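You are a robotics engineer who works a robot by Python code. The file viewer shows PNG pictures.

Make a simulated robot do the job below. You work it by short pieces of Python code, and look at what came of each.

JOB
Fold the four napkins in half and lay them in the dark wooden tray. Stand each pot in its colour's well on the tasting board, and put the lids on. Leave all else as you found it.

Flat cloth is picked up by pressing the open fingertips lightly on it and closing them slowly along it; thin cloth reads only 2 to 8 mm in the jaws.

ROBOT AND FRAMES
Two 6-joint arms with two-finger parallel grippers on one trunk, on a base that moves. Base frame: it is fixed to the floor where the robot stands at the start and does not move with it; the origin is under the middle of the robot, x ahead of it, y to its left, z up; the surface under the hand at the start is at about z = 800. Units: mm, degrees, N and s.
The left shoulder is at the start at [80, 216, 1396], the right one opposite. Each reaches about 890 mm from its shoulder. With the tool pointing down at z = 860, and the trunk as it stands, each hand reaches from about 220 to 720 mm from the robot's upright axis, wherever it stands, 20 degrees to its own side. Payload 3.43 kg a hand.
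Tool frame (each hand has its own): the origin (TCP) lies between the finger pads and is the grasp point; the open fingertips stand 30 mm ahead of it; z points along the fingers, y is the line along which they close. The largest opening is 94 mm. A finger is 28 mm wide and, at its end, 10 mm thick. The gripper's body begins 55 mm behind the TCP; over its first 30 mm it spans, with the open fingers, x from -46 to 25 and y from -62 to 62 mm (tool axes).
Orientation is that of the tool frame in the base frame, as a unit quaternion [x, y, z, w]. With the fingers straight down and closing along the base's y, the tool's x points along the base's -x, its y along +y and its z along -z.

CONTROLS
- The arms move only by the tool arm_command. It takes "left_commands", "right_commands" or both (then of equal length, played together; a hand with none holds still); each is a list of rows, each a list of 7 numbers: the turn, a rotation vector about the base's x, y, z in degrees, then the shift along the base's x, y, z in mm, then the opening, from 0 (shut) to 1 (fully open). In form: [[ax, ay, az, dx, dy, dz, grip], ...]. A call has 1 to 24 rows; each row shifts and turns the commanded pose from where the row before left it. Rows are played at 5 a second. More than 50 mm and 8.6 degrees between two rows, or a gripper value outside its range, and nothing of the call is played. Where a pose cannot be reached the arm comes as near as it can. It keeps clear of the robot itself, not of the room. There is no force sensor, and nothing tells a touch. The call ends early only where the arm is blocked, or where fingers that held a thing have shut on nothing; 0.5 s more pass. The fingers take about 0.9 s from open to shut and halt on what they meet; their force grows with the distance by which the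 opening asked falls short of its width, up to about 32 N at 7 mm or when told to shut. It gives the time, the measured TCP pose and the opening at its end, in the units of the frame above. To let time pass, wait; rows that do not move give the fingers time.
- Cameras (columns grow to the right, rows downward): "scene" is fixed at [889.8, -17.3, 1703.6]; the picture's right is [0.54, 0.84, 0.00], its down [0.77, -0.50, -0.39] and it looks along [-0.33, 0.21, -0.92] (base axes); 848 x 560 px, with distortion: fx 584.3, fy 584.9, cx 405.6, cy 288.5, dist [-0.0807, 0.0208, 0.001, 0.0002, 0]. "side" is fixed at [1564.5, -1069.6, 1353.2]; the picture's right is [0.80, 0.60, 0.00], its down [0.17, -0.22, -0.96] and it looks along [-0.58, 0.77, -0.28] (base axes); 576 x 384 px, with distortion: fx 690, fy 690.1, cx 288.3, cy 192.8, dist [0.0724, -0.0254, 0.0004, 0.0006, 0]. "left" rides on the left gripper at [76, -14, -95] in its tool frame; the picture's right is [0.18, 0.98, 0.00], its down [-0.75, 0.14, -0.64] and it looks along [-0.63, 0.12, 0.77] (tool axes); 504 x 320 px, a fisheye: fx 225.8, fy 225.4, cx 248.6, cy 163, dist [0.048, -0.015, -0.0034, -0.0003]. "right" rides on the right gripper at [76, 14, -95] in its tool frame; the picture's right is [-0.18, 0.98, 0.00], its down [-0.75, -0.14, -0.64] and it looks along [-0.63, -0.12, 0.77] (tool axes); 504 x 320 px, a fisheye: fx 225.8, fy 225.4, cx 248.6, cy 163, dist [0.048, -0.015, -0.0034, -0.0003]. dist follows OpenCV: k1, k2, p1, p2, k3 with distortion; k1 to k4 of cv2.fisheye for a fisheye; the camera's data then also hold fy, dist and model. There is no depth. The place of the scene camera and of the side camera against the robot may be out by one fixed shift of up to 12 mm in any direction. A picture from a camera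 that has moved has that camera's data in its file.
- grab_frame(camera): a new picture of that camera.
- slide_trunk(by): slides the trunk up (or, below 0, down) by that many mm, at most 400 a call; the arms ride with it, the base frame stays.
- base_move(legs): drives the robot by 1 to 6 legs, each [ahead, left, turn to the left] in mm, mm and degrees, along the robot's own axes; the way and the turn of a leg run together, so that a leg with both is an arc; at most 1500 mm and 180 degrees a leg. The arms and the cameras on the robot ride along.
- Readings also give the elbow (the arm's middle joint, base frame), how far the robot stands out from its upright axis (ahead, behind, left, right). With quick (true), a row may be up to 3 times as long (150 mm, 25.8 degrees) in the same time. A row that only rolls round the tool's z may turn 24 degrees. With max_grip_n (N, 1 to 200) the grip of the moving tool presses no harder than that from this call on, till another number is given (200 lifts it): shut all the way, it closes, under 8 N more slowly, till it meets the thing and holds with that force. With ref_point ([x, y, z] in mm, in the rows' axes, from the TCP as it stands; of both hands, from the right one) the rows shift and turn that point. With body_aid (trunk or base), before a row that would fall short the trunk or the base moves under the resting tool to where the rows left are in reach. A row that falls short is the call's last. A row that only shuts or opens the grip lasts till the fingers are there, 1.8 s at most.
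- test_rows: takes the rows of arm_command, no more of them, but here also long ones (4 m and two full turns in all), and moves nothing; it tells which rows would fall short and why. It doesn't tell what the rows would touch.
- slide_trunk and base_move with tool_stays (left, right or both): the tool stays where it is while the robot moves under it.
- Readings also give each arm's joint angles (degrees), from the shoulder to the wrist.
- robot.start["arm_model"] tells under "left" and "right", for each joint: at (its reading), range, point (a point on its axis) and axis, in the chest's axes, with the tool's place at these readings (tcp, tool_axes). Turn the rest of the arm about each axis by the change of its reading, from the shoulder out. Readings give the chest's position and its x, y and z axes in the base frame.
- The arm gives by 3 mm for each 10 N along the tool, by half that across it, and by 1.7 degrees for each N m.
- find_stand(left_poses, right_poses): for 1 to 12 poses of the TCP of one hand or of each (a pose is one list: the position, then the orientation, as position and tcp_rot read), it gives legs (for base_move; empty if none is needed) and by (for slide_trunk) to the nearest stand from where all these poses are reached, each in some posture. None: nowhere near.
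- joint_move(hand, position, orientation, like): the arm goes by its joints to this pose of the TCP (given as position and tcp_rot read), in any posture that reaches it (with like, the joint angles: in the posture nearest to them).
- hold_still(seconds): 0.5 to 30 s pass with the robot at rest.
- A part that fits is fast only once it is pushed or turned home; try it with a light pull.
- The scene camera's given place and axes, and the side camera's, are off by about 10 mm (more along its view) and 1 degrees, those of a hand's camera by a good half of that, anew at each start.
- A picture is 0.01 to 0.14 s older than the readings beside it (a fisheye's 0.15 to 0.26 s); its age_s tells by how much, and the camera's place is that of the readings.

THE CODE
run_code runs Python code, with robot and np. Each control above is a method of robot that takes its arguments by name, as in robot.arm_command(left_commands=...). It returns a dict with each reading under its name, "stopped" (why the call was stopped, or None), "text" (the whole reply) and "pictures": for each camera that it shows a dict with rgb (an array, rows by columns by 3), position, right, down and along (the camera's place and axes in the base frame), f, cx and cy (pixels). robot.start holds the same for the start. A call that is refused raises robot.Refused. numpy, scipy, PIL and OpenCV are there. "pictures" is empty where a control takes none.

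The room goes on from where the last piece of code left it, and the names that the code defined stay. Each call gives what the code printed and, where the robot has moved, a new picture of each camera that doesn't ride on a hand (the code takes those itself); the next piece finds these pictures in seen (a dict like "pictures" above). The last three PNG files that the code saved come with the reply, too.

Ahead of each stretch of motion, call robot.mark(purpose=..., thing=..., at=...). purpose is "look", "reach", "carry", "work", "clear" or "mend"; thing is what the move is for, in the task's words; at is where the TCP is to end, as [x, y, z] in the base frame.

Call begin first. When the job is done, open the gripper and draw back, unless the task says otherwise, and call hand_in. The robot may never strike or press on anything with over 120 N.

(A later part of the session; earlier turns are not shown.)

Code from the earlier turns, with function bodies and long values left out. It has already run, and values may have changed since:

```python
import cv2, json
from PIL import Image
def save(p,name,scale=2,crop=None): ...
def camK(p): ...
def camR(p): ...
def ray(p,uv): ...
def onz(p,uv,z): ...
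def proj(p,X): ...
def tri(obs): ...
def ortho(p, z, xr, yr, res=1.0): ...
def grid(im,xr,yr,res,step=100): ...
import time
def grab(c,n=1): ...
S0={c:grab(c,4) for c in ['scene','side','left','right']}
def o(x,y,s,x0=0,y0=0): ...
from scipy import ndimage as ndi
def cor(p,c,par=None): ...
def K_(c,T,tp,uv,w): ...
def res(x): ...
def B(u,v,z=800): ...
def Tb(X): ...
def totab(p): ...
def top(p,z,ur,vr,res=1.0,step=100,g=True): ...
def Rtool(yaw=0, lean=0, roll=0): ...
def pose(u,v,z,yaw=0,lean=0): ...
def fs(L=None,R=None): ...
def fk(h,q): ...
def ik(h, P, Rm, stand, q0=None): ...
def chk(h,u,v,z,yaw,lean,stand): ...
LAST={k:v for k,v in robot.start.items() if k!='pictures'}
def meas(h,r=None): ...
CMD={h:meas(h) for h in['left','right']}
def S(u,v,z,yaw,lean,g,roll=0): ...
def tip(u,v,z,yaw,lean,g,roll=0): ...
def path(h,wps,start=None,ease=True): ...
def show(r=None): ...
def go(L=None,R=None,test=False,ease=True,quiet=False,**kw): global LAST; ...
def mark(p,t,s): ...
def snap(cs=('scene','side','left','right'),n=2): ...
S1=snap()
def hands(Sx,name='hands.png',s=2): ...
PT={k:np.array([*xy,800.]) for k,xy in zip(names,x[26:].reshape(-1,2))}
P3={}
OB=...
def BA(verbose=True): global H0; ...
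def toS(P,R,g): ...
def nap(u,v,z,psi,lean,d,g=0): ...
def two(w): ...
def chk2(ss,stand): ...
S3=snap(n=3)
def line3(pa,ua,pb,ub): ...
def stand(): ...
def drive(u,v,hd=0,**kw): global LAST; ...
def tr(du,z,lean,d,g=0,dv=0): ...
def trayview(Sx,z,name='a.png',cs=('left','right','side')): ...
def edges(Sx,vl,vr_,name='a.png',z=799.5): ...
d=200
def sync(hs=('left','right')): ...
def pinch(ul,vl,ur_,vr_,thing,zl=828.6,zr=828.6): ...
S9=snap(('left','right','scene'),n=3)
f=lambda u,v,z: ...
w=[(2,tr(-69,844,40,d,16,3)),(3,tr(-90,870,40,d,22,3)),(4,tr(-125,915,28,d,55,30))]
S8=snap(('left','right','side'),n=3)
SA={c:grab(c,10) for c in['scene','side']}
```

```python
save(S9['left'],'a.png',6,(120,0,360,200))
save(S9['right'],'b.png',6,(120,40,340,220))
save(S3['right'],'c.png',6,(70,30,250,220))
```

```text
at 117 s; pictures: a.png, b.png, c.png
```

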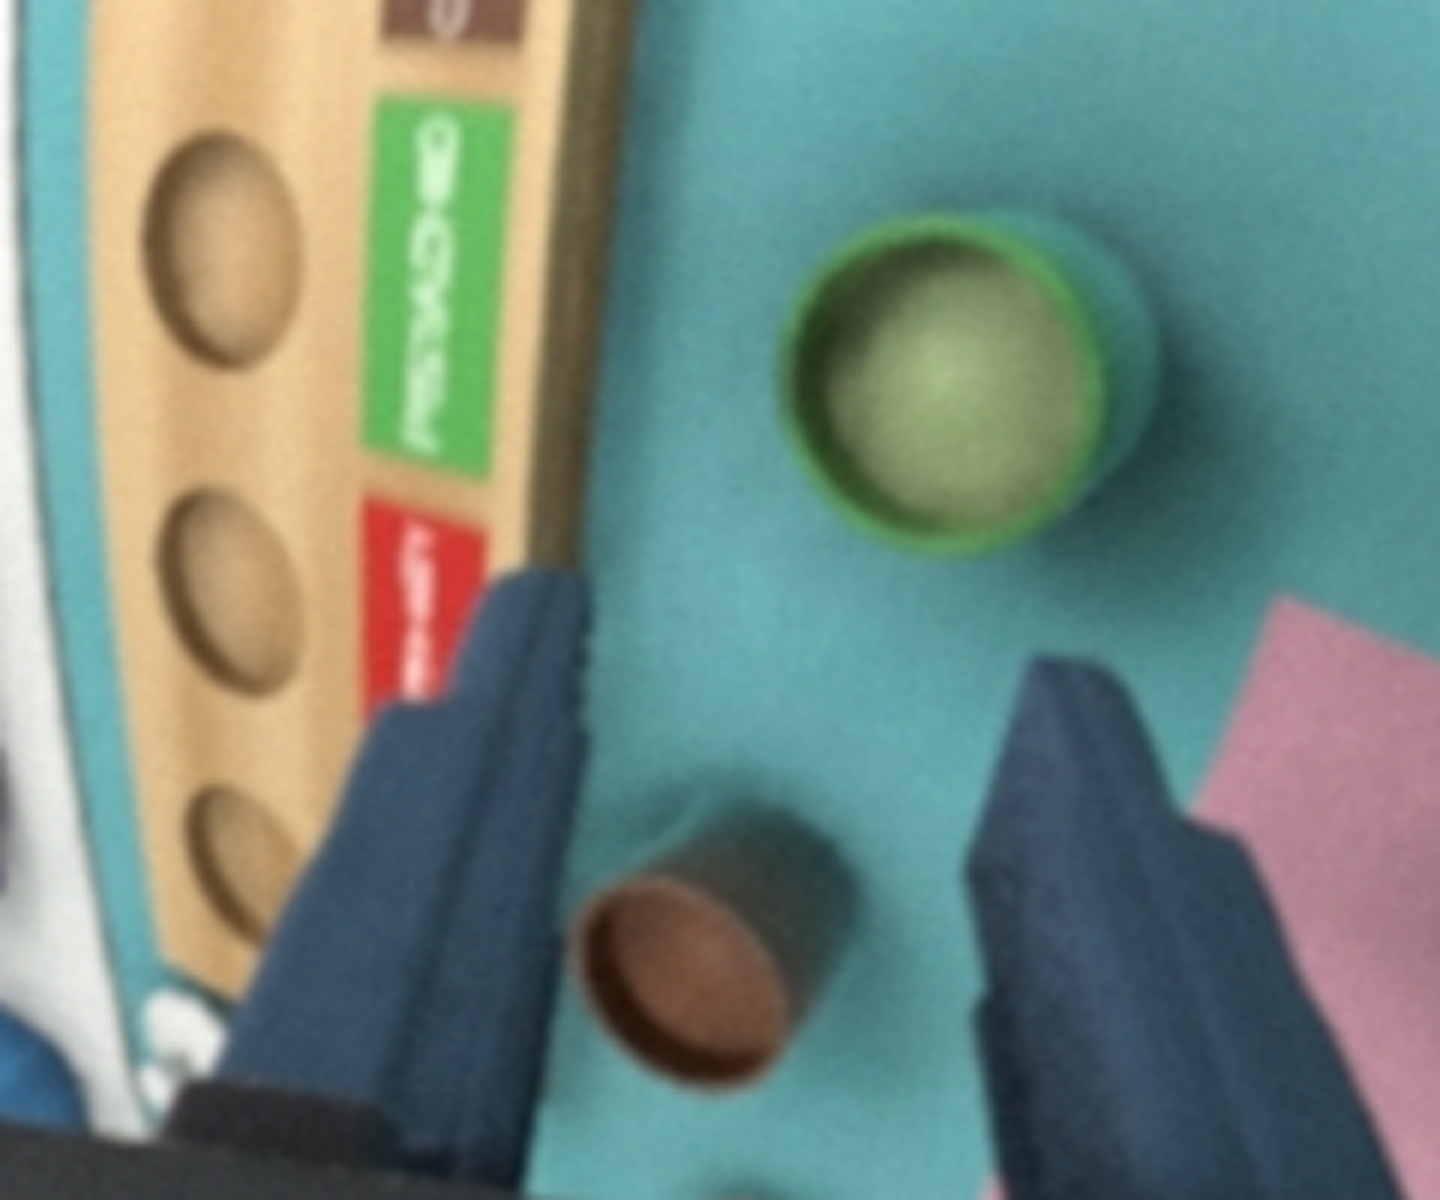

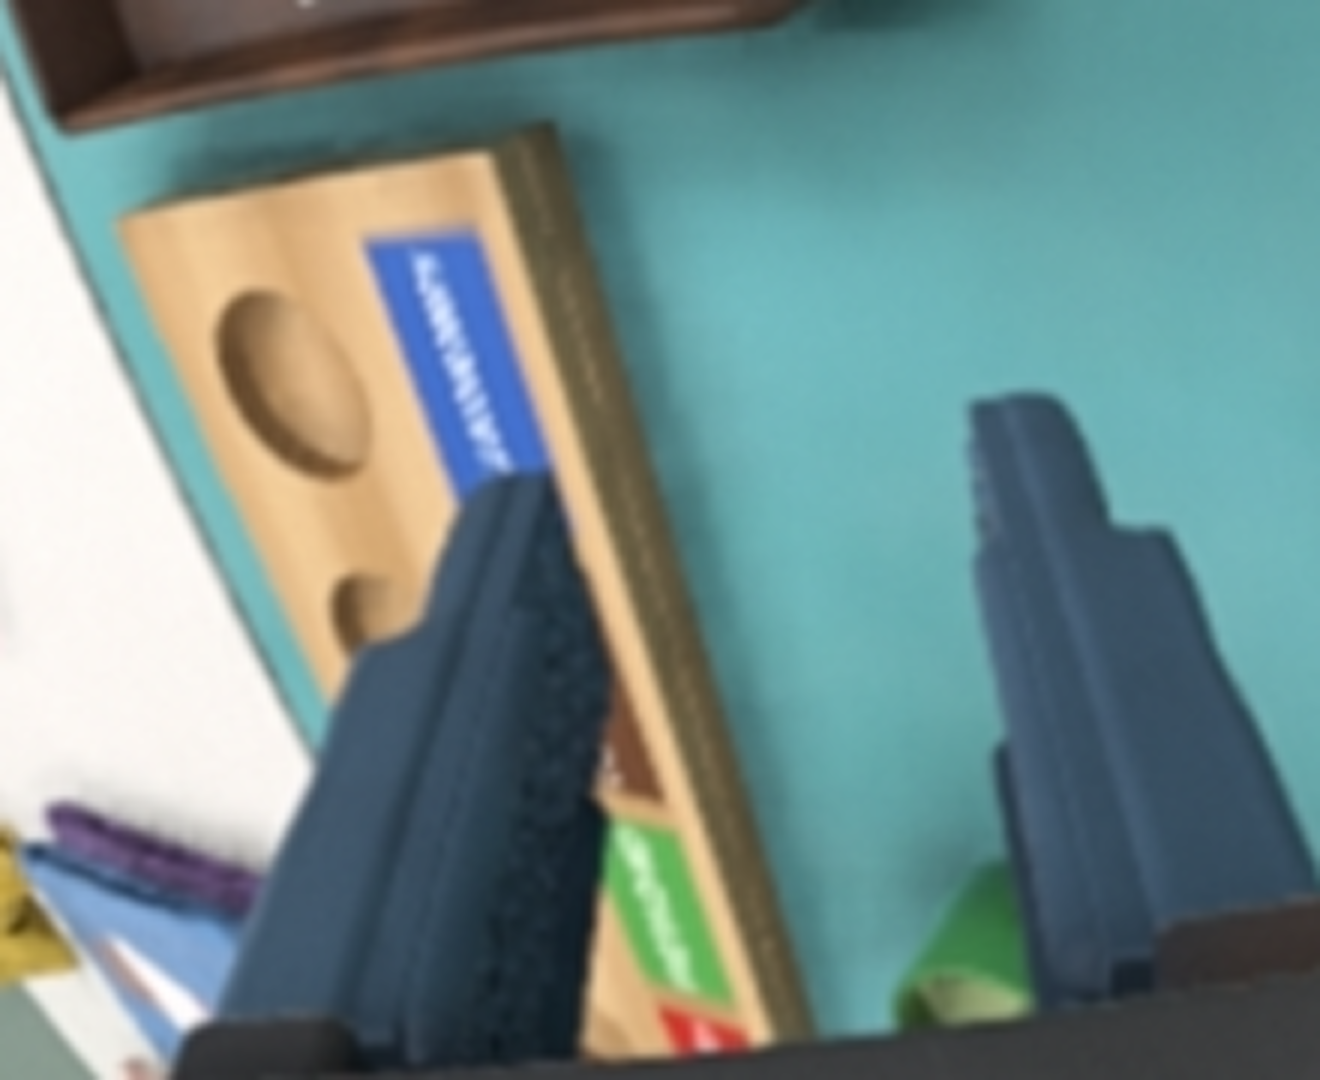

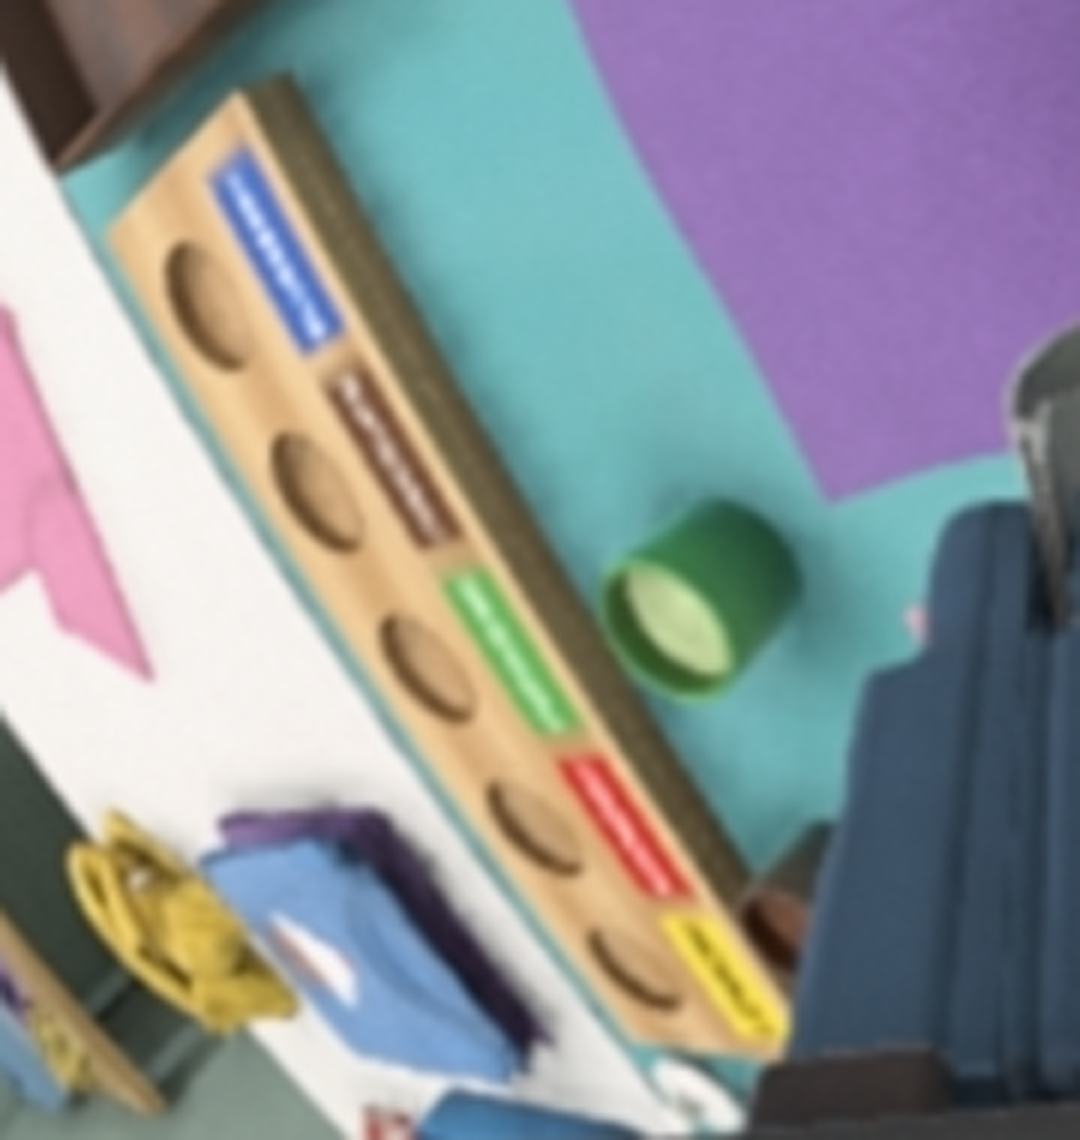

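```python
def add(c,p,dct,s,x0=0,y0=0,w=1.5):
    for k,uv in dct.items(): OB.append((c,p,k,o(*uv,s,x0,y0),w))
add('scene',SA['scene'],dict(L1NL=(719,799),L1FL=(777,861),L1FR=(641,999),L1NR=(579,932),L2NL=(561,950),L2FL=(622,1016),L2FR=(477,1159),L2NR=(415,1088),L3NL=(397,1105),L3FL=(459,1175),L3FR=(305,1323),L3NR=(244,1250),L4NL=(228,1268),bNL=(729,756),bFL=(976,1012),W1=(792,1019),W2=(632,1179),
  Py=(1163,128),Pr=(903,354),Pb=(1548,423),Pc=(451,815),Pg=(146,997),DA=(1297,318),DB=(633,596),DC=(1144,669),DD=(931,756),DE=(1087,924),KA=(1307,300),KB=(634,581),KC=(1152,658),KD=(936,746),KE=(1093,917)),4,230,225,2)
add('side',SA['side'],dict(L1NL=(748,452),L1FL=(846,469),L1FR=(755,557),L1NR=(655,538),L2NL=(637,546),L2FL=(739,562),L2FR=(636,653),L2NR=(532,633),L3NL=(516,640),L3FL=(622,660),L3FR=(506,765),L3NR=(398,743),L4NL=(381,753),L4FL=(492,774),L4FR=(360,884),L4NR=(249,860),L5NL=(232,874),L5FL=(345,898),L5FR=(203,1024),L5NR=(85,996),bNL=(740,438),bFL=(1134,503),bFR=(513,1130),W1=(934,538),W2=(830,635),W3=(713,742),W4=(583,862),W5=(439,997),
  Py=(931,101),Pr=(755,217),Pb=(1450,158),Pc=(454,458),Pg=(164,587),DA=(1152,221),DB=(553,425),DC=(1154,378),DD=(964,443),DE=(1215,490),KA=(1153,168),KB=(553,366),KC=(1155,319),KD=(964,385),KE=(1217,430)),7,200,180,2)
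add('left',S9['left'],dict(L3FR=(376,94),L3NR=(518,102),L3NL=(490,481),L3FL=(360,447),L2FR=(362,494),L2NR=(489,526),L4FL=(380,43),L4NL=(524,45),W3=(220,250),W2=(228,594),Pg=(944,385),Pc=(683,985),pFR=(1281,592)),6,120,0,1.2)
add('right',S9['right'],dict(L5FR=(361,238),L5NR=(477,229),bFR=(117,219),W5=(292,386),L4NL=(665,801),L3NR=(673,826),L3NL=(737,1008)),6,120,40,1.0)
add('right',S3['right'],dict(L5FR=(207,180),L5NR=(246,142),L5NL=(346,332),L5FL=(307,357),L4FR=(323,385),L4NR=(361,362),L4NL=(465,538),L4FL=(426,551),L3FR=(441,577),L3NR=(481,565),L3NL=(582,730),L3FL=(540,739),L2FR=(557,760),L2NR=(599,754),L2NL=(695,897),L2FL=(646,897),bFR=(106,236),W5=(207,309),W4=(315,493),W3=(426,671),W2=(535,829),Pg=(667,631),uFL=(833,504)),6,70,30,1.0)
for k in set(ob[2] for ob in OB):
    if k not in PT and k not in P3: P3[k]=tri([(cor(p,c),uv) for c,p,kk,uv,w in OB if kk==k])[0]
t=time.time();BA(False);print(time.time()-t)
for k in sorted(P3): print(k,Tb(P3[k]).round(1))
```

```text
scene [-4.52 -7.23 -2.81 -0.17  0.13 -0.72] [2.4  2.86 1.01 0.17 0.14 0.09]
side [ 3.3  -5.35  0.77 -0.48  0.12  0.17] [3.08 2.51 2.69 0.09 0.1  0.11]
left [-1.01  4.1  10.63 -0.09 -0.33  0.27] [0.66 0.69 0.76 0.24 0.2  0.13]
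right [-0.9   1.33  2.65  0.69  0.15 -0.61] [0.49 0.5  0.67 0.15 0.11 0.12]
h 799.19 0.55 fw 13.06 rms 0.52
big []
14.067488193511963
DA [779.8 232.5 807.4]
DB [674.5 -48.5 807.6]
DC [834.7  76.2 807.1]
DD [800.4  -8.8 808. ]
DE [885.4 -11.8 807.1]
KA [779.4 232.  827.8]
KB [674.4 -47.4 827.4]
KC [834.6  75.3 828. ]
KD [800.3  -8.8 827.6]
KE [884.9 -12.3 827.1]
L1FL [789.1 -81.4 822.8]
L1FR [ 790.  -152.1  820.2]
L1NL [757.3 -81.2 823.1]
L1NR [ 757.  -152.1  820.6]
L2FL [ 789.5 -161.4  821.8]
L2FR [ 789.7 -232.4  821.2]
L2NL [ 756.9 -161.7  821.6]
L2NR [ 756.7 -232.7  821.6]
L3FL [ 789.5 -241.3  822.1]
L3FR [ 789.2 -312.9  820.8]
L3NL [ 756.6 -241.8  822.3]
L3NR [ 756.6 -313.1  821.2]
L4FL [ 789.  -321.3  821.1]
L4FR [ 787.3 -390.9  820.4]
L4NL [ 756.7 -322.   821.3]
L4NR [ 756.4 -392.1  821.4]
L5FL [ 788.4 -401.   821.1]
L5FR [ 789.4 -472.5  821.1]
L5NL [ 756.8 -401.8  821.8]
L5NR [ 756.8 -471.9  821.1]
Pb [881.9 257.  838. ]
Pc [ 695.  -159.   837.5]
Pg [ 667.6 -282.7  837.6]
Pr [683.3  92.  837.6]
Py [688.6 241.8 838.9]
W1 [ 833.2 -117.2  820.7]
W2 [ 833.2 -197.3  820.8]
W3 [ 832.9 -277.1  820.6]
W4 [ 833.  -357.3  820.8]
W5 [ 833.2 -436.9  820.6]
bFL [878.1 -67.1 821.4]
bFR [ 877.1 -485.8  820. ]
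bNL [748.1 -66.9 821.3]
at 117 s; pictures: none, as the robot has not moved
```

```python
CA={c:cor(SA[c],c) for c in SA}
def patch(p,c,z=None,half=40,res=.2):
    z=c[2] if z is None else z
    im=top(p,z,(c[0]-half,c[0]+half),(c[1]-half,c[1]+half),res,g=False).copy(); n=im.shape[0]
    for t in range(-30,31,10):
        x=int(n/2+t/res); cv2.line(im,(x,n//2-5),(x,n//2+5),(0,0,0),1); cv2.line(im,(n//2-5,x),(n//2+5,x),(0,0,0),1)
    return im
T3={k:Tb(v) for k,v in P3.items()}
r1=np.hstack([patch(CA['scene'],T3[k]) for k in['Pg','Pc','W2','DD']])
r2=np.hstack([patch(cor(S9['left'],'left'),T3[k]) for k in['Pg','Pc','W3']]+[patch(CA['scene'],T3['KD'])])
Image.fromarray(np.vstack([r1,r2])).save('a.png')
def elev(p,c,half=35,zr=(790,850),res=.15):
    pt=totab(p); d=c[:2]-pt['position'][:2]; d/=np.linalg.norm(d); e=np.array([d[1],-d[0]])
    s=np.arange(-half,half,res); zs=np.arange(zr[1],zr[0],-res); Sg,Zg=np.meshgrid(s,zs)
    P=np.c_[c[0]+Sg.ravel()*e[0],c[1]+Sg.ravel()*e[1],Zg.ravel()]; uv=proj(pt,P).astype(np.float32)
    im=cv2.remap(p['rgb'],uv[:,0].reshape(Sg.shape),uv[:,1].reshape(Sg.shape),cv2.INTER_CUBIC)
    for z in range(zr[0],zr[1],10):
        y=int((zr[1]-z)/res); cv2.line(im,(0,y),(20,y),(255,0,0),1); cv2.putText(im,str(z),(22,y+4),0,.4,(255,0,0),1)
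    for t in range(-30,31,10): x=int((t+half)/res); cv2.line(im,(x,0),(x,12),(255,0,0),1)
    return im
Image.fromarray(np.vstack([np.hstack([elev(CA['side'],T3[k],zr=(785,850)) for k in['Pg','DE','W5']]),np.hstack([elev(cor(S1['right'],'right'),T3['Pr'],zr=(785,850)),elev(cor(S0['right'],'right'),T3['DA'],zr=(785,850)),elev(CA['side'],T3['DC'],zr=(785,850))])])).save('b.png')
```

```text
at 117 s; pictures: a.png, b.png
```

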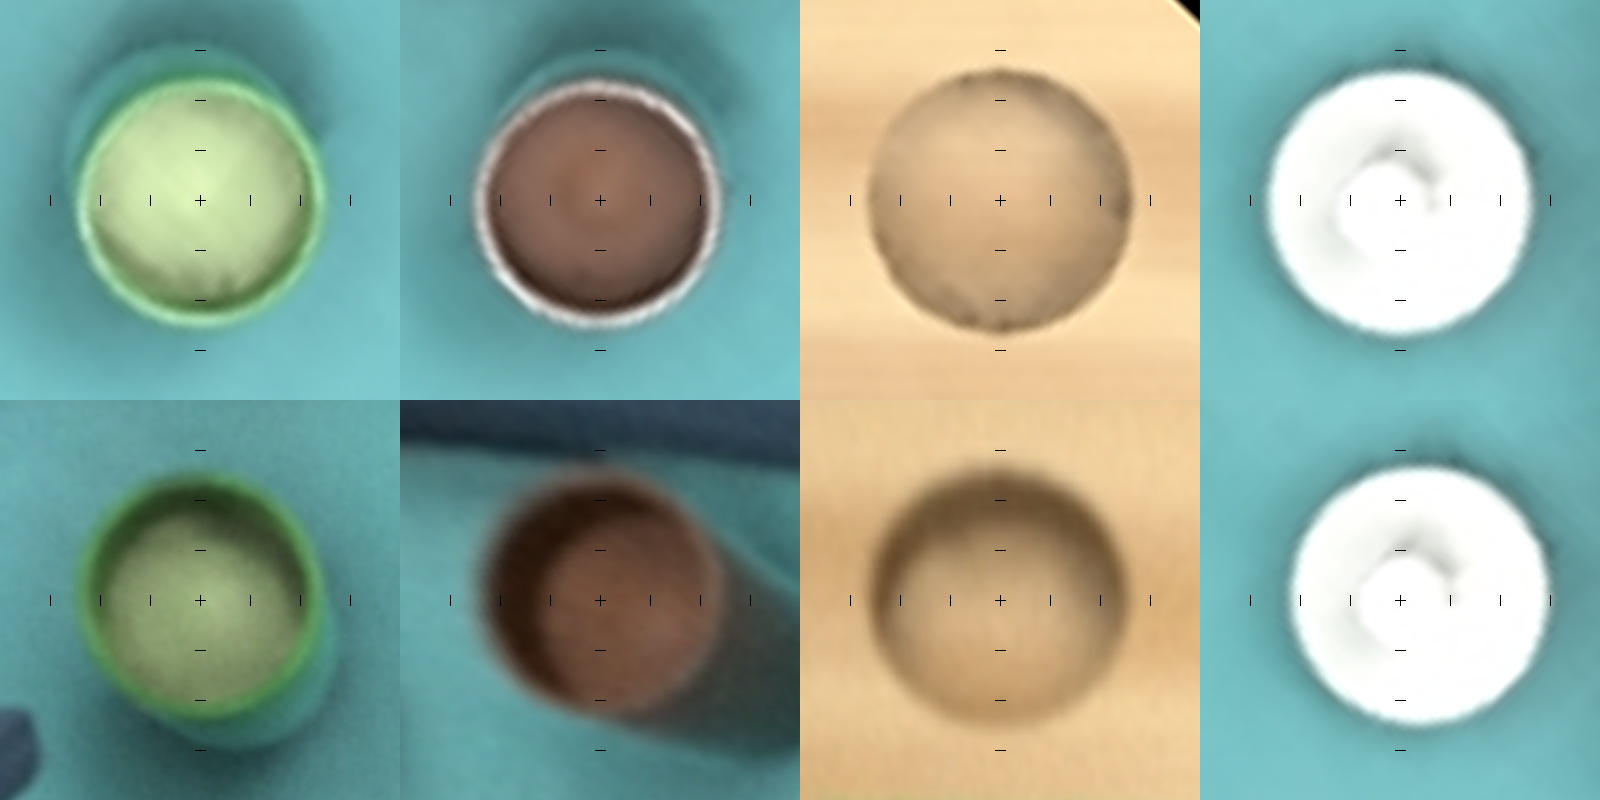

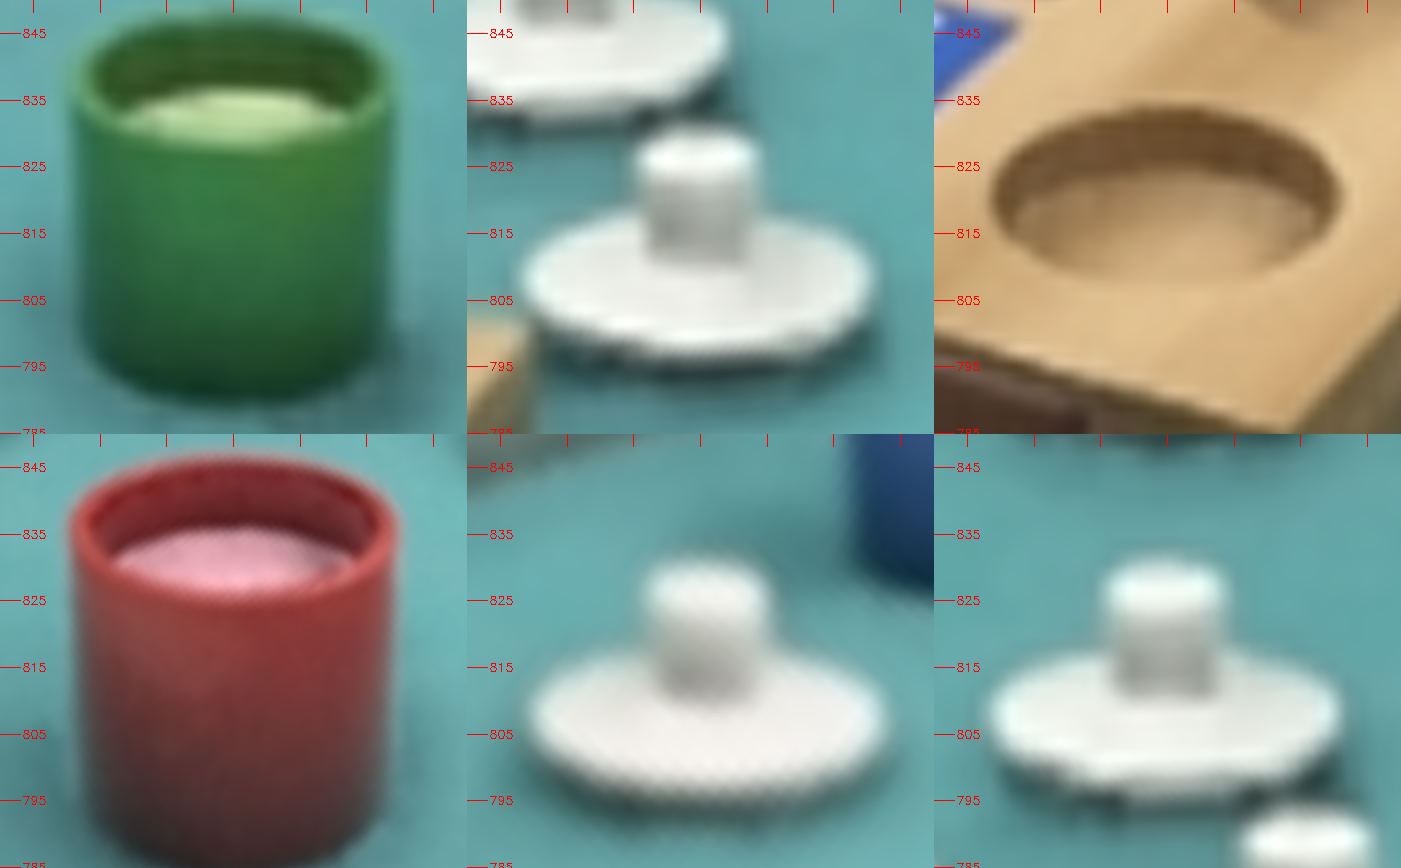

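```python
WELL={i+1:np.array([833.1,-117.2-79.95*i]) for i in range(5)}
POT={k:T3['P'+k][:2].copy() for k in 'yrgcb'}
LID={k:(T3['D'+k][:2]*0.7+T3['K'+k][:2]*0.3) for k in 'ABCDE'}
def potS(c,dz,lean,g):
    l=np.radians(lean); return tip(c[0]+12*np.sin(l),c[1],814.5+14*np.sin(l)+dz,0,lean,g)
def lidS(c,dz,lean,g):
    l=np.radians(lean); return tip(c[0]+6*np.sin(l),c[1],814.5+14*np.sin(l)+dz,0,lean,g)
def ck(h,s,st,lab=''):
    q,e,el=ik(h,B(*s[:3]),Rtool(s[3],s[4],s[6]).as_matrix(),st); print(lab,h,s[:5].round(0),q.round(0),'err',round(e,1),'elb',el.round(0))
st=(192,-270,0,1306)
for lab,h,c,l in[('b','left',POT['b'],25),('W5','left',WELL[5],25),('y','left',POT['y'],15),('W1','left',WELL[1],15),('r','left',POT['r'],15),('W2','left',WELL[2],15),('g','right',POT['g'],15),('W3','right',WELL[3],15),('c','right',POT['c'],15),('W4','right',WELL[4],15)]:
    for dz in(0,50): ck(h,potS(c,dz,l,70),st,lab)
for lab,h,c,l in[('A','left',LID['A'],8),('C','left',LID['C'],8),('D','left',LID['D'],8),('E','left',LID['E'],8),('B','right',LID['B'],8)]:
    for dz in(0,45): ck(h,lidS(c,dz,l,40),st,lab)
for lab,h,c,l in[('W1','left',WELL[1],8),('W3','left',WELL[3],8),('W4','left',WELL[4],8),('W5','right',WELL[5],8)]:
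    for dz in(44,85): ck(h,lidS(c,dz,l,40),st,lab)
```

```text
b left [874. 257. 848.   0.  25.] [ 31.  46.   0.  42.  14. -67. -34.] err 0.0 elb [ 517.   94. 1081.]
b left [874. 257. 898.   0.  25.] [ 31.  45.   0.  53.  13. -76. -32.] err 0.0 elb [ 514.   92. 1077.]
W5 left [ 825. -437.  848.    0.   25.] [-39.  46.   0.  41. -17. -69.  43.] err 0.0 elb [ 495. -237. 1083.]
W5 left [ 825. -437.  898.    0.   25.] [-39.  45.   0.  52. -16. -78.  40.] err 0.0 elb [ 492. -235. 1078.]
y left [684. 242. 847.   0.  15.] [ 40.  19.   0.  90.  10. -97. -37.] err 0.0 elb [390.  43. 976.]
y left [684. 242. 897.   0.  15.] [  40.   21.    0.   96.   10. -105.  -36.] err 0.0 elb [400.  51. 982.]
W1 left [ 828. -117.  847.    0.   15.] [ -7.  26.   0.  80.  -2. -91.   7.] err 0.0 elb [462. -78. 996.]
W1 left [ 828. -117.  897.    0.   15.] [ -7.  28.   0.  86.  -2. -99.   7.] err 0.0 elb [ 472.  -79. 1003.]
r left [679.  92. 847.   0.  15.] [  22.    6.    0.  107.    6. -100.  -21.] err 0.0 elb [343. -25. 950.]
r left [679.  92. 897.   0.  15.] [  22.    9.    0.  113.    6. -109.  -20.] err 0.0 elb [360. -18. 955.]
W2 left [ 828. -197.  847.    0.   15.] [-16.  29.   0.  75.  -4. -89.  15.] err 0.0 elb [ 470. -111. 1006.]
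W2 left [ 828. -197.  897.    0.   15.] [-16.  30.   0.  81.  -4. -97.  15.] err 0.0 elb [ 478. -113. 1012.]
g right [ 663. -283.  847.    0.   15.] [ -31.    8.    0.  105.   -8. -100.   29.] err 0.0 elb [ 347. -440.  953.]
g right [ 663. -283.  897.    0.   15.] [ -31.   11.    0.  111.   -8. -109.   27.] err 0.0 elb [ 362. -431.  958.]
W3 right [ 828. -277.  847.    0.   15.] [-23.  33.   0.  68.  -6. -87.  22.] err 0.0 elb [ 481. -399. 1021.]
W3 right [ 828. -277.  897.    0.   15.] [-23.  34.   0.  75.  -6. -95.  21.] err 0.0 elb [ 487. -397. 1026.]
c right [ 690. -159.  847.    0.   15.] [-42.  23.   0.  84. -10. -96.  40.] err 0.0 elb [ 403. -369.  987.]
c right [ 690. -159.  897.    0.   15.] [ -42.   25.    0.   90.  -10. -104.   38.] err 0.0 elb [ 411. -361.  994.]
W4 right [ 828. -357.  847.    0.   15.] [-14.  28.   0.  76.  -4. -90.  14.] err 0.0 elb [ 468. -436. 1003.]
W4 right [ 828. -357.  897.    0.   15.] [-14.  30.   0.  82.  -4. -98.  13.] err 0.0 elb [ 477. -433. 1010.]
A left [776. 232. 846.   0.   8.] [ 31.  35.   0.  66.   4. -93. -31.] err 0.0 elb [ 475.   68. 1029.]
A left [776. 232. 891.   0.   8.] [  31.   36.    0.   72.    4. -101.  -30.] err 0.0 elb [ 479.   70. 1034.]
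C left [831.  76. 846.   0.   8.] [ 14.  33.   0.  69.   2. -94. -14.] err 0.0 elb [ 493.   -0. 1022.]
C left [831.  76. 891.   0.   8.] [  14.   34.    0.   75.    2. -101.  -13.] err 0.0 elb [ 499.    1. 1027.]
D left [797.  -9. 846.   0.   8.] [  5.  25.   0.  82.   1. -99.  -5.] err 0.0 elb [455. -38. 992.]
D left [797.  -9. 891.   0.   8.] [   5.   26.    0.   88.    1. -106.   -5.] err 0.0 elb [465. -37. 998.]
E left [882. -12. 846.   0.   8.] [  4.  40.   0.  55.   1. -88.  -4.] err 0.0 elb [ 535.  -35. 1055.]
E left [882. -12. 891.   0.   8.] [  4.  41.   0.  62.   1. -95.  -4.] err 0.0 elb [ 537.  -35. 1057.]
B right [671. -48. 846.   0.   8.] [-50.  38.   0.  59.  -6. -92.  49.] err 0.0 elb [ 436. -292. 1045.]
B right [671. -48. 891.   0.   8.] [ -50.   39.    0.   66.   -6. -100.   48.] err 0.0 elb [ 438. -290. 1048.]
W1 left [ 830. -117.  890.    0.    8.] [  -7.   32.    0.   78.   -1. -102.    6.] err 0.0 elb [ 493.  -81. 1018.]
W1 left [ 830. -117.  931.    0.    8.] [  -7.   34.    0.   83.   -1. -109.    6.] err 0.0 elb [ 503.  -82. 1026.]
W3 left [ 830. -277.  890.    0.    8.] [-23.  39.   0.  65.  -3. -97.  22.] err 0.0 elb [ 509. -154. 1049.]
W3 left [ 830. -277.  931.    0.    8.] [ -23.   41.    0.   70.   -3. -103.   22.] err 0.0 elb [ 516. -157. 1056.]
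W4 left [ 830. -357.  890.    0.    8.] [-30.  47.   0.  51.  -4. -91.  29.] err 0.0 elb [ 524. -199. 1086.]
W4 left [ 830. -357.  931.    0.    8.] [-30.  48.   0.  57.  -4. -98.  29.] err 0.0 elb [ 526. -200. 1090.]
W5 right [ 830. -437.  890.    0.    8.] [  -5.   32.    0.   79.   -1. -103.    5.] err 0.0 elb [ 492. -465. 1017.]
W5 right [ 830. -437.  931.    0.    8.] [  -5.   34.    0.   83.   -1. -109.    5.] err 0.0 elb [ 502. -465. 1025.]
at 117 s; pictures: none, as the robot has not moved
```

```python
mark('reach','blue pot',potS(POT['b'],0,25,72))
drive(192,-270,0)
Lw=[(8,S(760,-20,975,45,25,64)),(10,potS(POT['b'],42+90,25,72))]
Rw=[(8,S(625,-545,970,45,23,64)),(10,S(612,-590,992,0,20,72))]
go(Lw,Rw,test=True)
```

```text
[ 32. 252.] 0.0 [243.7, -222.6, 11.7] 
left meas [ 659.6 -275.6  941.7   87.    27.8   55.4   -1.5] d [0.  0.  0.  0.  0.  0.4 0. ] q [-36.9, 3.3, 0.0, 109.1, -15.3, -88.9, 121.5] elb [ 318.  -86. 1036.]
right meas [ 651.8 -475.6  942.1   87.1   27.9   55.    -1.4] d [0. 0. 0. 0. 0. 0. 0.] q [-2.4, -9.2, 0.0, 122.5, -2.3, -85.4, -85.6] elb [ 249. -484. 1032.]
t 119.5 stopped None chest [ 191.8 -266.5 1395.7] hd -0.1
left 18 rows max 45.8 7.1
right 18 rows max 13.4 7.1
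every row is in reach
at 119 s; pictures: scene, side
```

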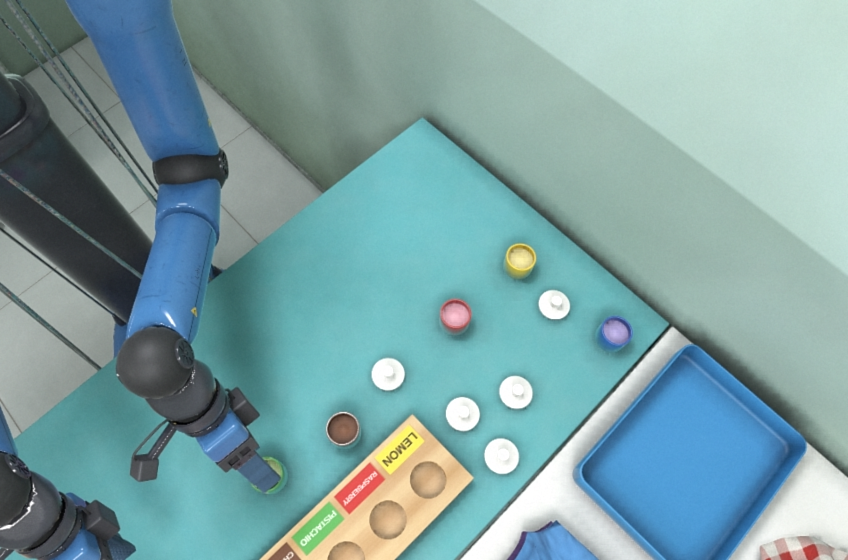

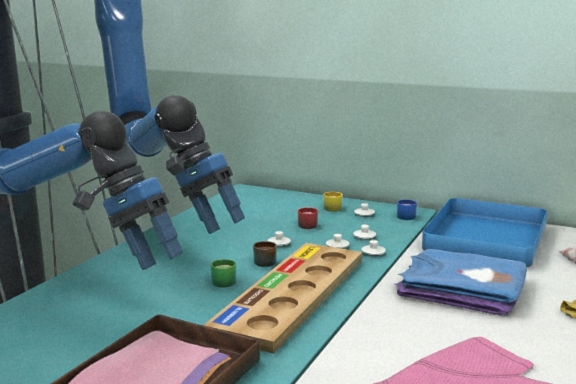

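```python
go(Lw,Rw)
r=robot.slide_trunk(by=-90); LAST={k:v for k,v in r.items() if k!='pictures'}
for h in['left','right']:
    CMD[h][2]-=90
show()
def fitc(p,c,z,r,span=5,angs=None,sig=0.5,cap=None,ret=False):
    # centre of a level circle of radius r at height z, from edge strength
    res=.25; half=r+span+5
    im=top(p,z,(c[0]-half,c[0]+half),(c[1]-half,c[1]+half),res,g=False).astype(np.float32)
    im=np.sqrt(im+8)
    gy=ndi.gaussian_filter(im,(sig/res,sig/res,0),order=(1,0,0)); gx=ndi.gaussian_filter(im,(sig/res,sig/res,0),order=(0,1,0))
    a=np.radians(np.arange(0,360,3) if angs is None else np.array(angs))   # 0=far, 90=left
    du,dv=np.cos(a),np.sin(a); best=[]
    ds=np.arange(-span,span+.01,.25); D=np.array(np.meshgrid(ds,ds,indexing='ij')).reshape(2,-1).T
    rr=((half-(D[:,0:1]+r*du))/res).astype(np.float32); cc=((half-(D[:,1:2]+r*dv))/res).astype(np.float32)
    Gy=cv2.remap(gy,cc,rr,cv2.INTER_LINEAR); Gx=cv2.remap(gx,cc,rr,cv2.INTER_LINEAR)
    g=np.linalg.norm(Gy*du[None,:,None]+Gx*dv[None,:,None],axis=2)
    sc=np.sqrt(g).mean(1); i=np.argmax(sc)
    return np.array(c[:2])+D[i],float(sc[i])
def ov(p,c,z,rs,half=45,res=.2,extra=()):
    im=top(p,z,(c[0]-half,c[0]+half),(c[1]-half,c[1]+half),res,g=False).copy(); n=im.shape[0]
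    def circ(cc,r,col):
        for a in np.radians(np.arange(0,360,10)):
            cv2.circle(im,(int(round(n/2-(cc[1]-c[1]+r*np.sin(a))/res)),int(round(n/2-(cc[0]-c[0]+r*np.cos(a))/res))),1,col,-1)
    for r in rs: circ(c,r,(255,0,255))
    for cc,r in extra: circ(cc,r,(0,255,255))
    cv2.drawMarker(im,(n//2,n//2),(255,0,255),0,10); return im
ZR=838.0
def seepot(h,k,name='a.png'):
    p0=grab(h,3); p=cor(p0,h); c=POT[k]
    c1,s1=fitc(p,c,ZR,21.7); print(k,'inner rim',c1.round(1),(c1-c).round(1),round(s1,2))
    im=cv2.resize(p0['rgb'],None,fx=450/320,fy=450/320,interpolation=cv2.INTER_CUBIC)
    Image.fromarray(np.hstack([ov(p,c,ZR,[21.7,24.3]),im])).save(name); return p0
Pb0=seepot('left','b')
```

```text
left meas [874.3 256.7 980.   -0.2  25.2  71.    0.1] d [-0.  -0.3  0.4 -0.2  0.2 -1.   0.1] q [31.1, 44.6, 0.0, 52.4, 13.1, -75.5, -32.0] elb [ 512.   92. 1164.]
right meas [ 612.4 -591.2  991.5   -0.2   20.    72.    -0.2] d [ 0.4 -1.2 -0.5 -0.2  0.   0.  -0.2] q [21.5, -4.2, 0.0, 129.4, 7.3, -106.3, -18.2] elb [ 281. -487. 1032.]
t 123.4 stopped None chest [ 191.7 -267.5 1395.8] hd -0.11
left meas [874.1 255.9 890.2  -0.2  25.2  71.    0.1] d [-0.2 -1.1  0.6 -0.2  0.2 -1.   0.1] q [31.0, 44.5, 0.0, 52.7, 13.0, -75.6, -31.9] elb [ 512.   92. 1073.]
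right meas [ 611.9 -591.   902.5   -0.2   20.    72.    -0.2] d [-0.1 -1.   0.5 -0.2  0.   0.  -0.2] q [21.5, -4.1, 0.0, 129.6, 7.3, -106.5, -18.2] elb [ 281. -487.  941.]
t 125.1 stopped None chest [ 191.4 -267.6 1305.2] hd -0.11
b inner rim [881.9 262. ] [0. 5.] 0.35
at 125 s; pictures: scene, side, a.png
```

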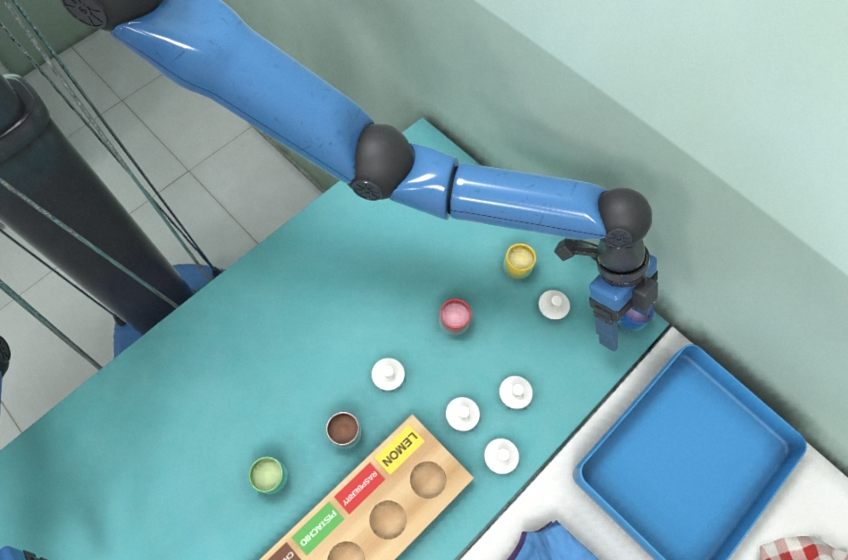

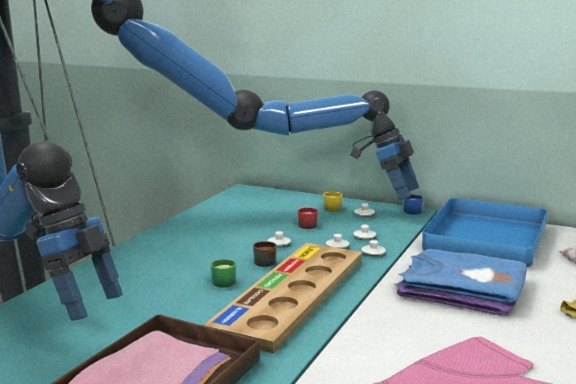

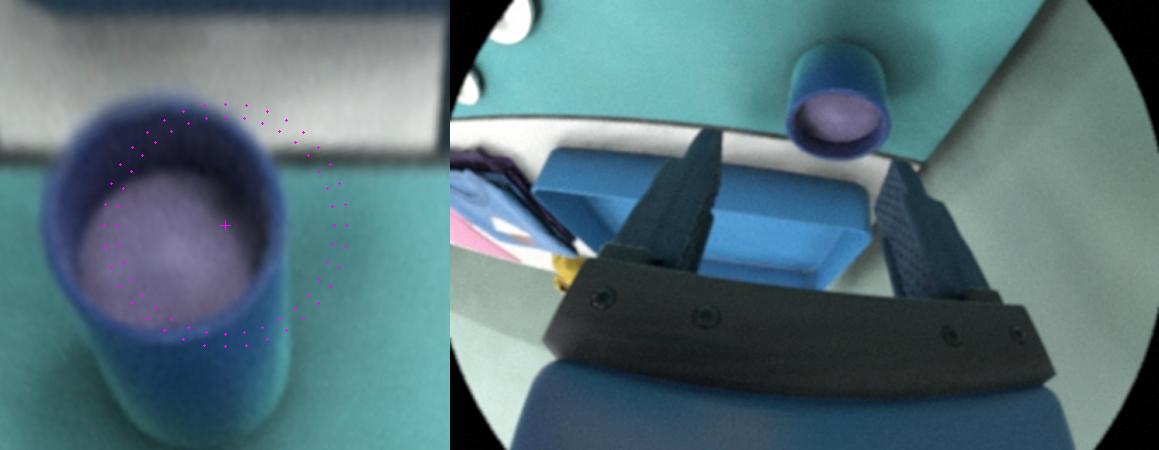

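```python
SB=snap(('scene','side'),4)
def crop(p,b,s): return cv2.resize(p['rgb'][b[1]:b[3],b[0]:b[2]],None,fx=s,fy=s,interpolation=cv2.INTER_CUBIC)
Image.fromarray(np.vstack([np.hstack([crop(SA['scene'],(540,270,680,370),5),crop(SB['scene'],(540,270,680,370),5)]),np.hstack([crop(SA['side'],(345,165,445,235),7),crop(SB['side'],(345,165,445,235),7)])])).save('a.png')
p=cor(Pb0,'left'); print(fitc(p,POT['b']+[0,12],ZR,21.7),fitc(p,POT['b']+[0,12],ZR,24.3))
Image.fromarray(top(p,800,(740,1000),(-60,380),.4,50)).save('b.png')
```

```text
(array([883.42483131, 269.0244249 ]), 0.5533081203949973) (array([882.42483131, 269.7744249 ]), 0.5710449892734886)
at 125 s; pictures: a.png, b.png
```

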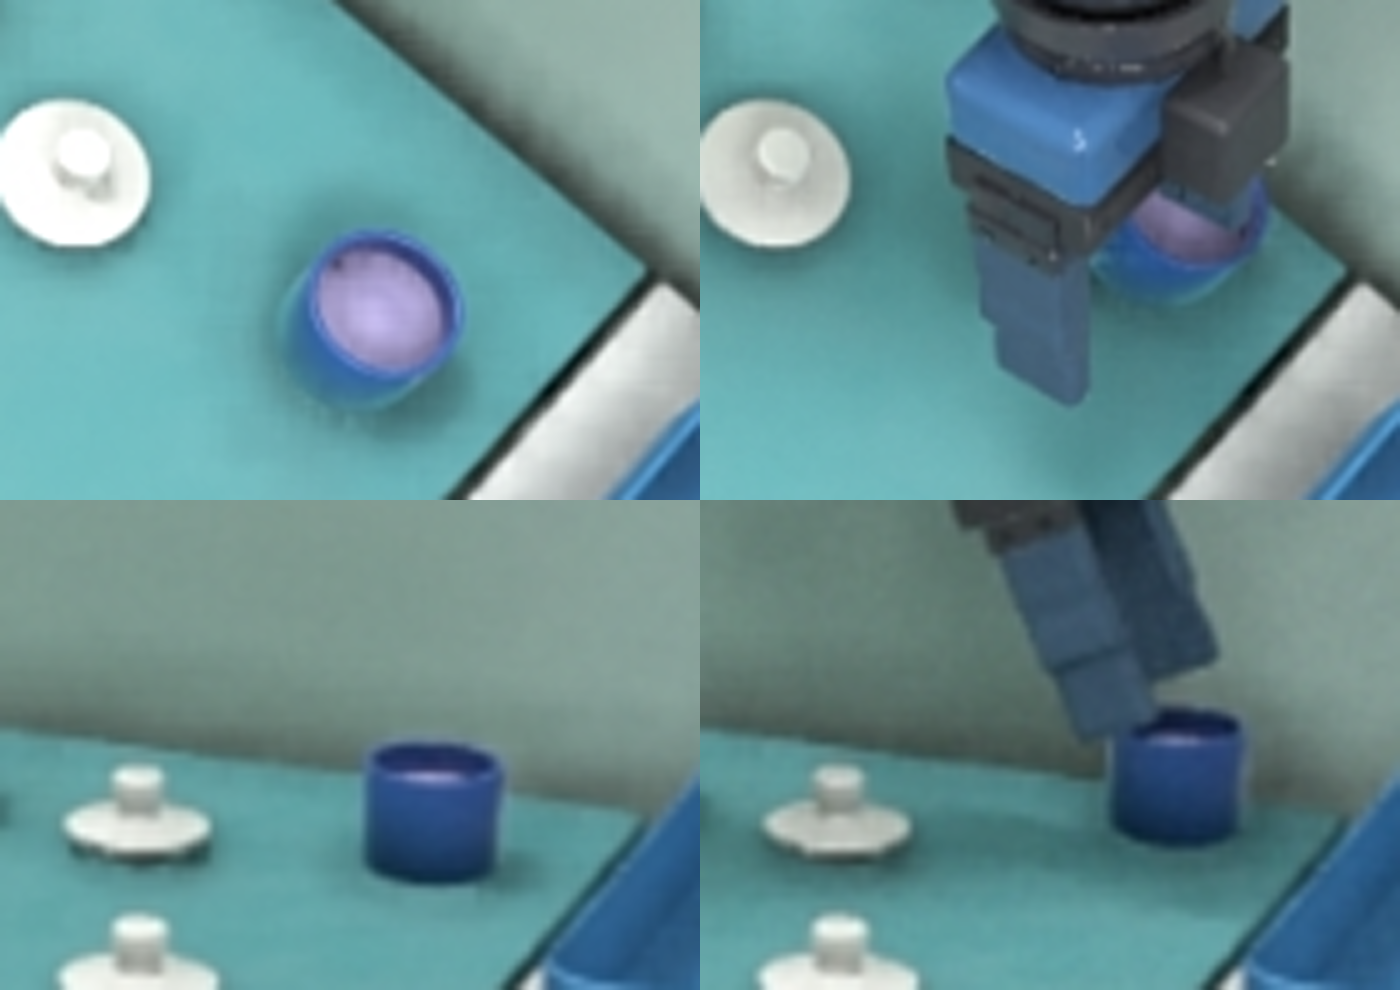

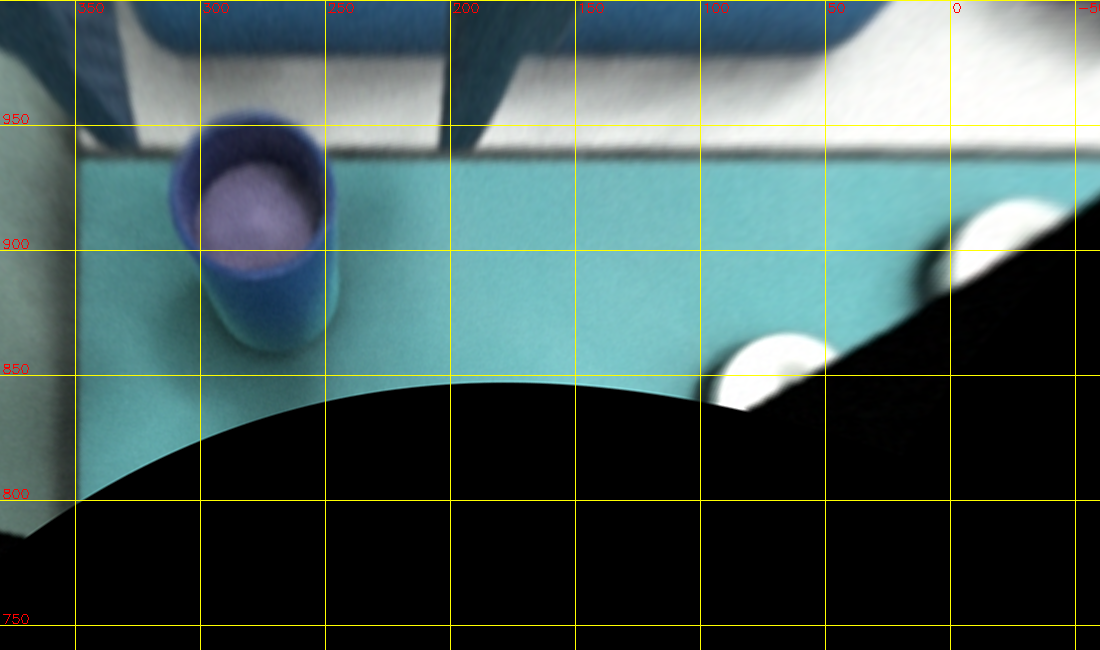

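```python
Pb1=grab('left',3); p=cor(Pb1,'left')
SB2=snap(('scene','side'),2)
print(np.abs(SB2['scene']['rgb'][290:340,610:660].astype(int)-SB['scene']['rgb'][290:340,610:660]).mean())
Image.fromarray(top(p,ZR,(780,980),(150,380),.3,50)).save('b.png')
save(Pb1,'a.png',2)
print(fitc(p,POT['b']+[0,50],ZR,21.7,10),fitc(p,POT['b']+[0,50],ZR,24.3,10))
```

```text
0.8494666666666667
(array([872.67483131, 307.2744249 ]), 0.34246853880306577) (array([874.42483131, 305.2744249 ]), 0.32993702642962286)
at 125 s; pictures: b.png, a.png
```

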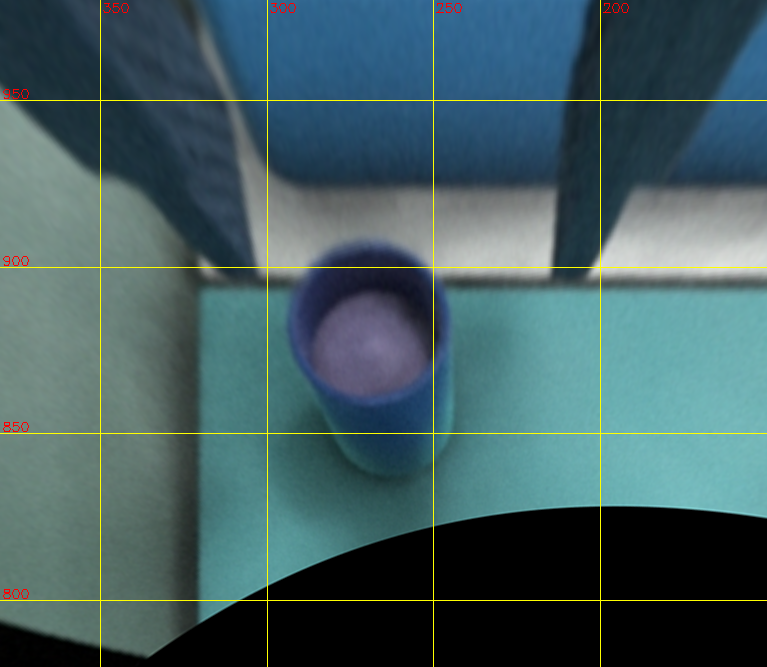

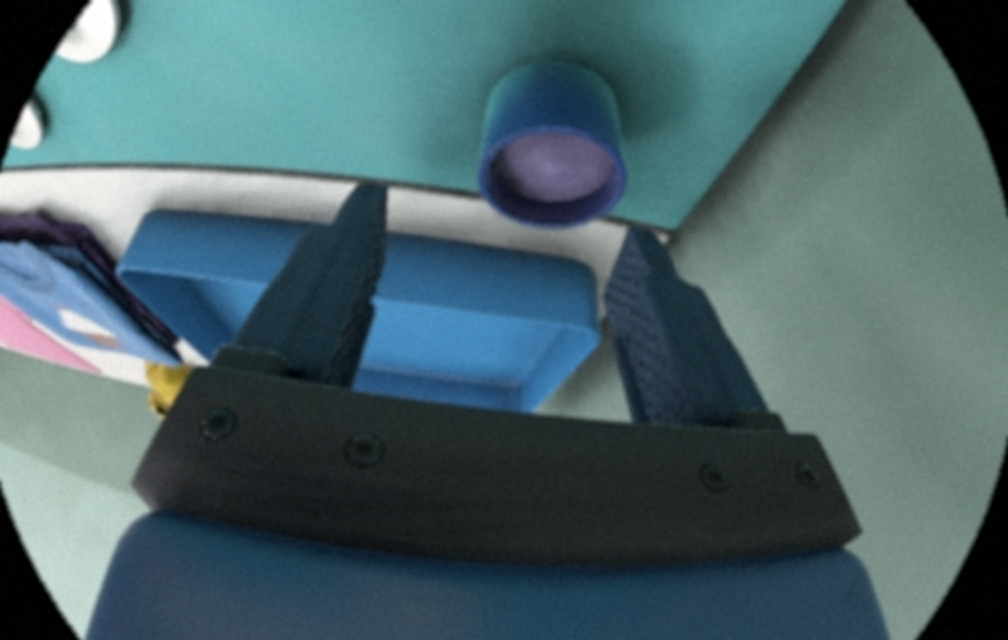

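```python
print(Pb1['age_s'],SB2['scene']['age_s'],SB2['side']['age_s'])
r=robot.hold_still(seconds=1.0); LAST={k:v for k,v in r.items() if k!='pictures'}; show()
Pb1=grab('left',3); p=cor(Pb1,'left')
SB2=snap(('scene','side'),3)
Image.fromarray(top(p,ZR,(780,980),(150,380),.3,50)).save('b.png')
Image.fromarray(np.hstack([crop(SB2['scene'],(540,270,680,370),5),crop(SB2['side'],(345,165,445,237),7)[:500]])).save('a.png')
save(Pb1,'c.png',2)
print(fitc(p,POT['b']+[0,50],ZR,21.7,10),fitc(p,POT['b']+[0,50],ZR,24.3,10))
```

```text
0.203 0.095 0.107
left meas [874.2 255.9 889.6  -0.2  25.2  71.    0.1] d [-0.1 -1.1 -0.  -0.2  0.2 -1.   0.1] q [31.0, 44.5, 0.0, 52.7, 13.0, -75.6, -31.9] elb [ 512.   92. 1073.]
right meas [ 612.  -590.9  902.    -0.1   20.    72.    -0.2] d [ 0.  -0.9  0.  -0.1  0.   0.  -0.2] q [21.5, -4.2, 0.0, 129.6, 7.3, -106.4, -18.2] elb [ 281. -487.  941.]
t 126.1 stopped None chest [ 191.9 -267.5 1305.3] hd -0.11
(array([885.42483131, 315.2744249 ]), 0.45794496361504305) (array([885.17483131, 315.0244249 ]), 0.44295049205108283)
at 126 s; pictures: scene, side, b.png, a.png, c.png
```

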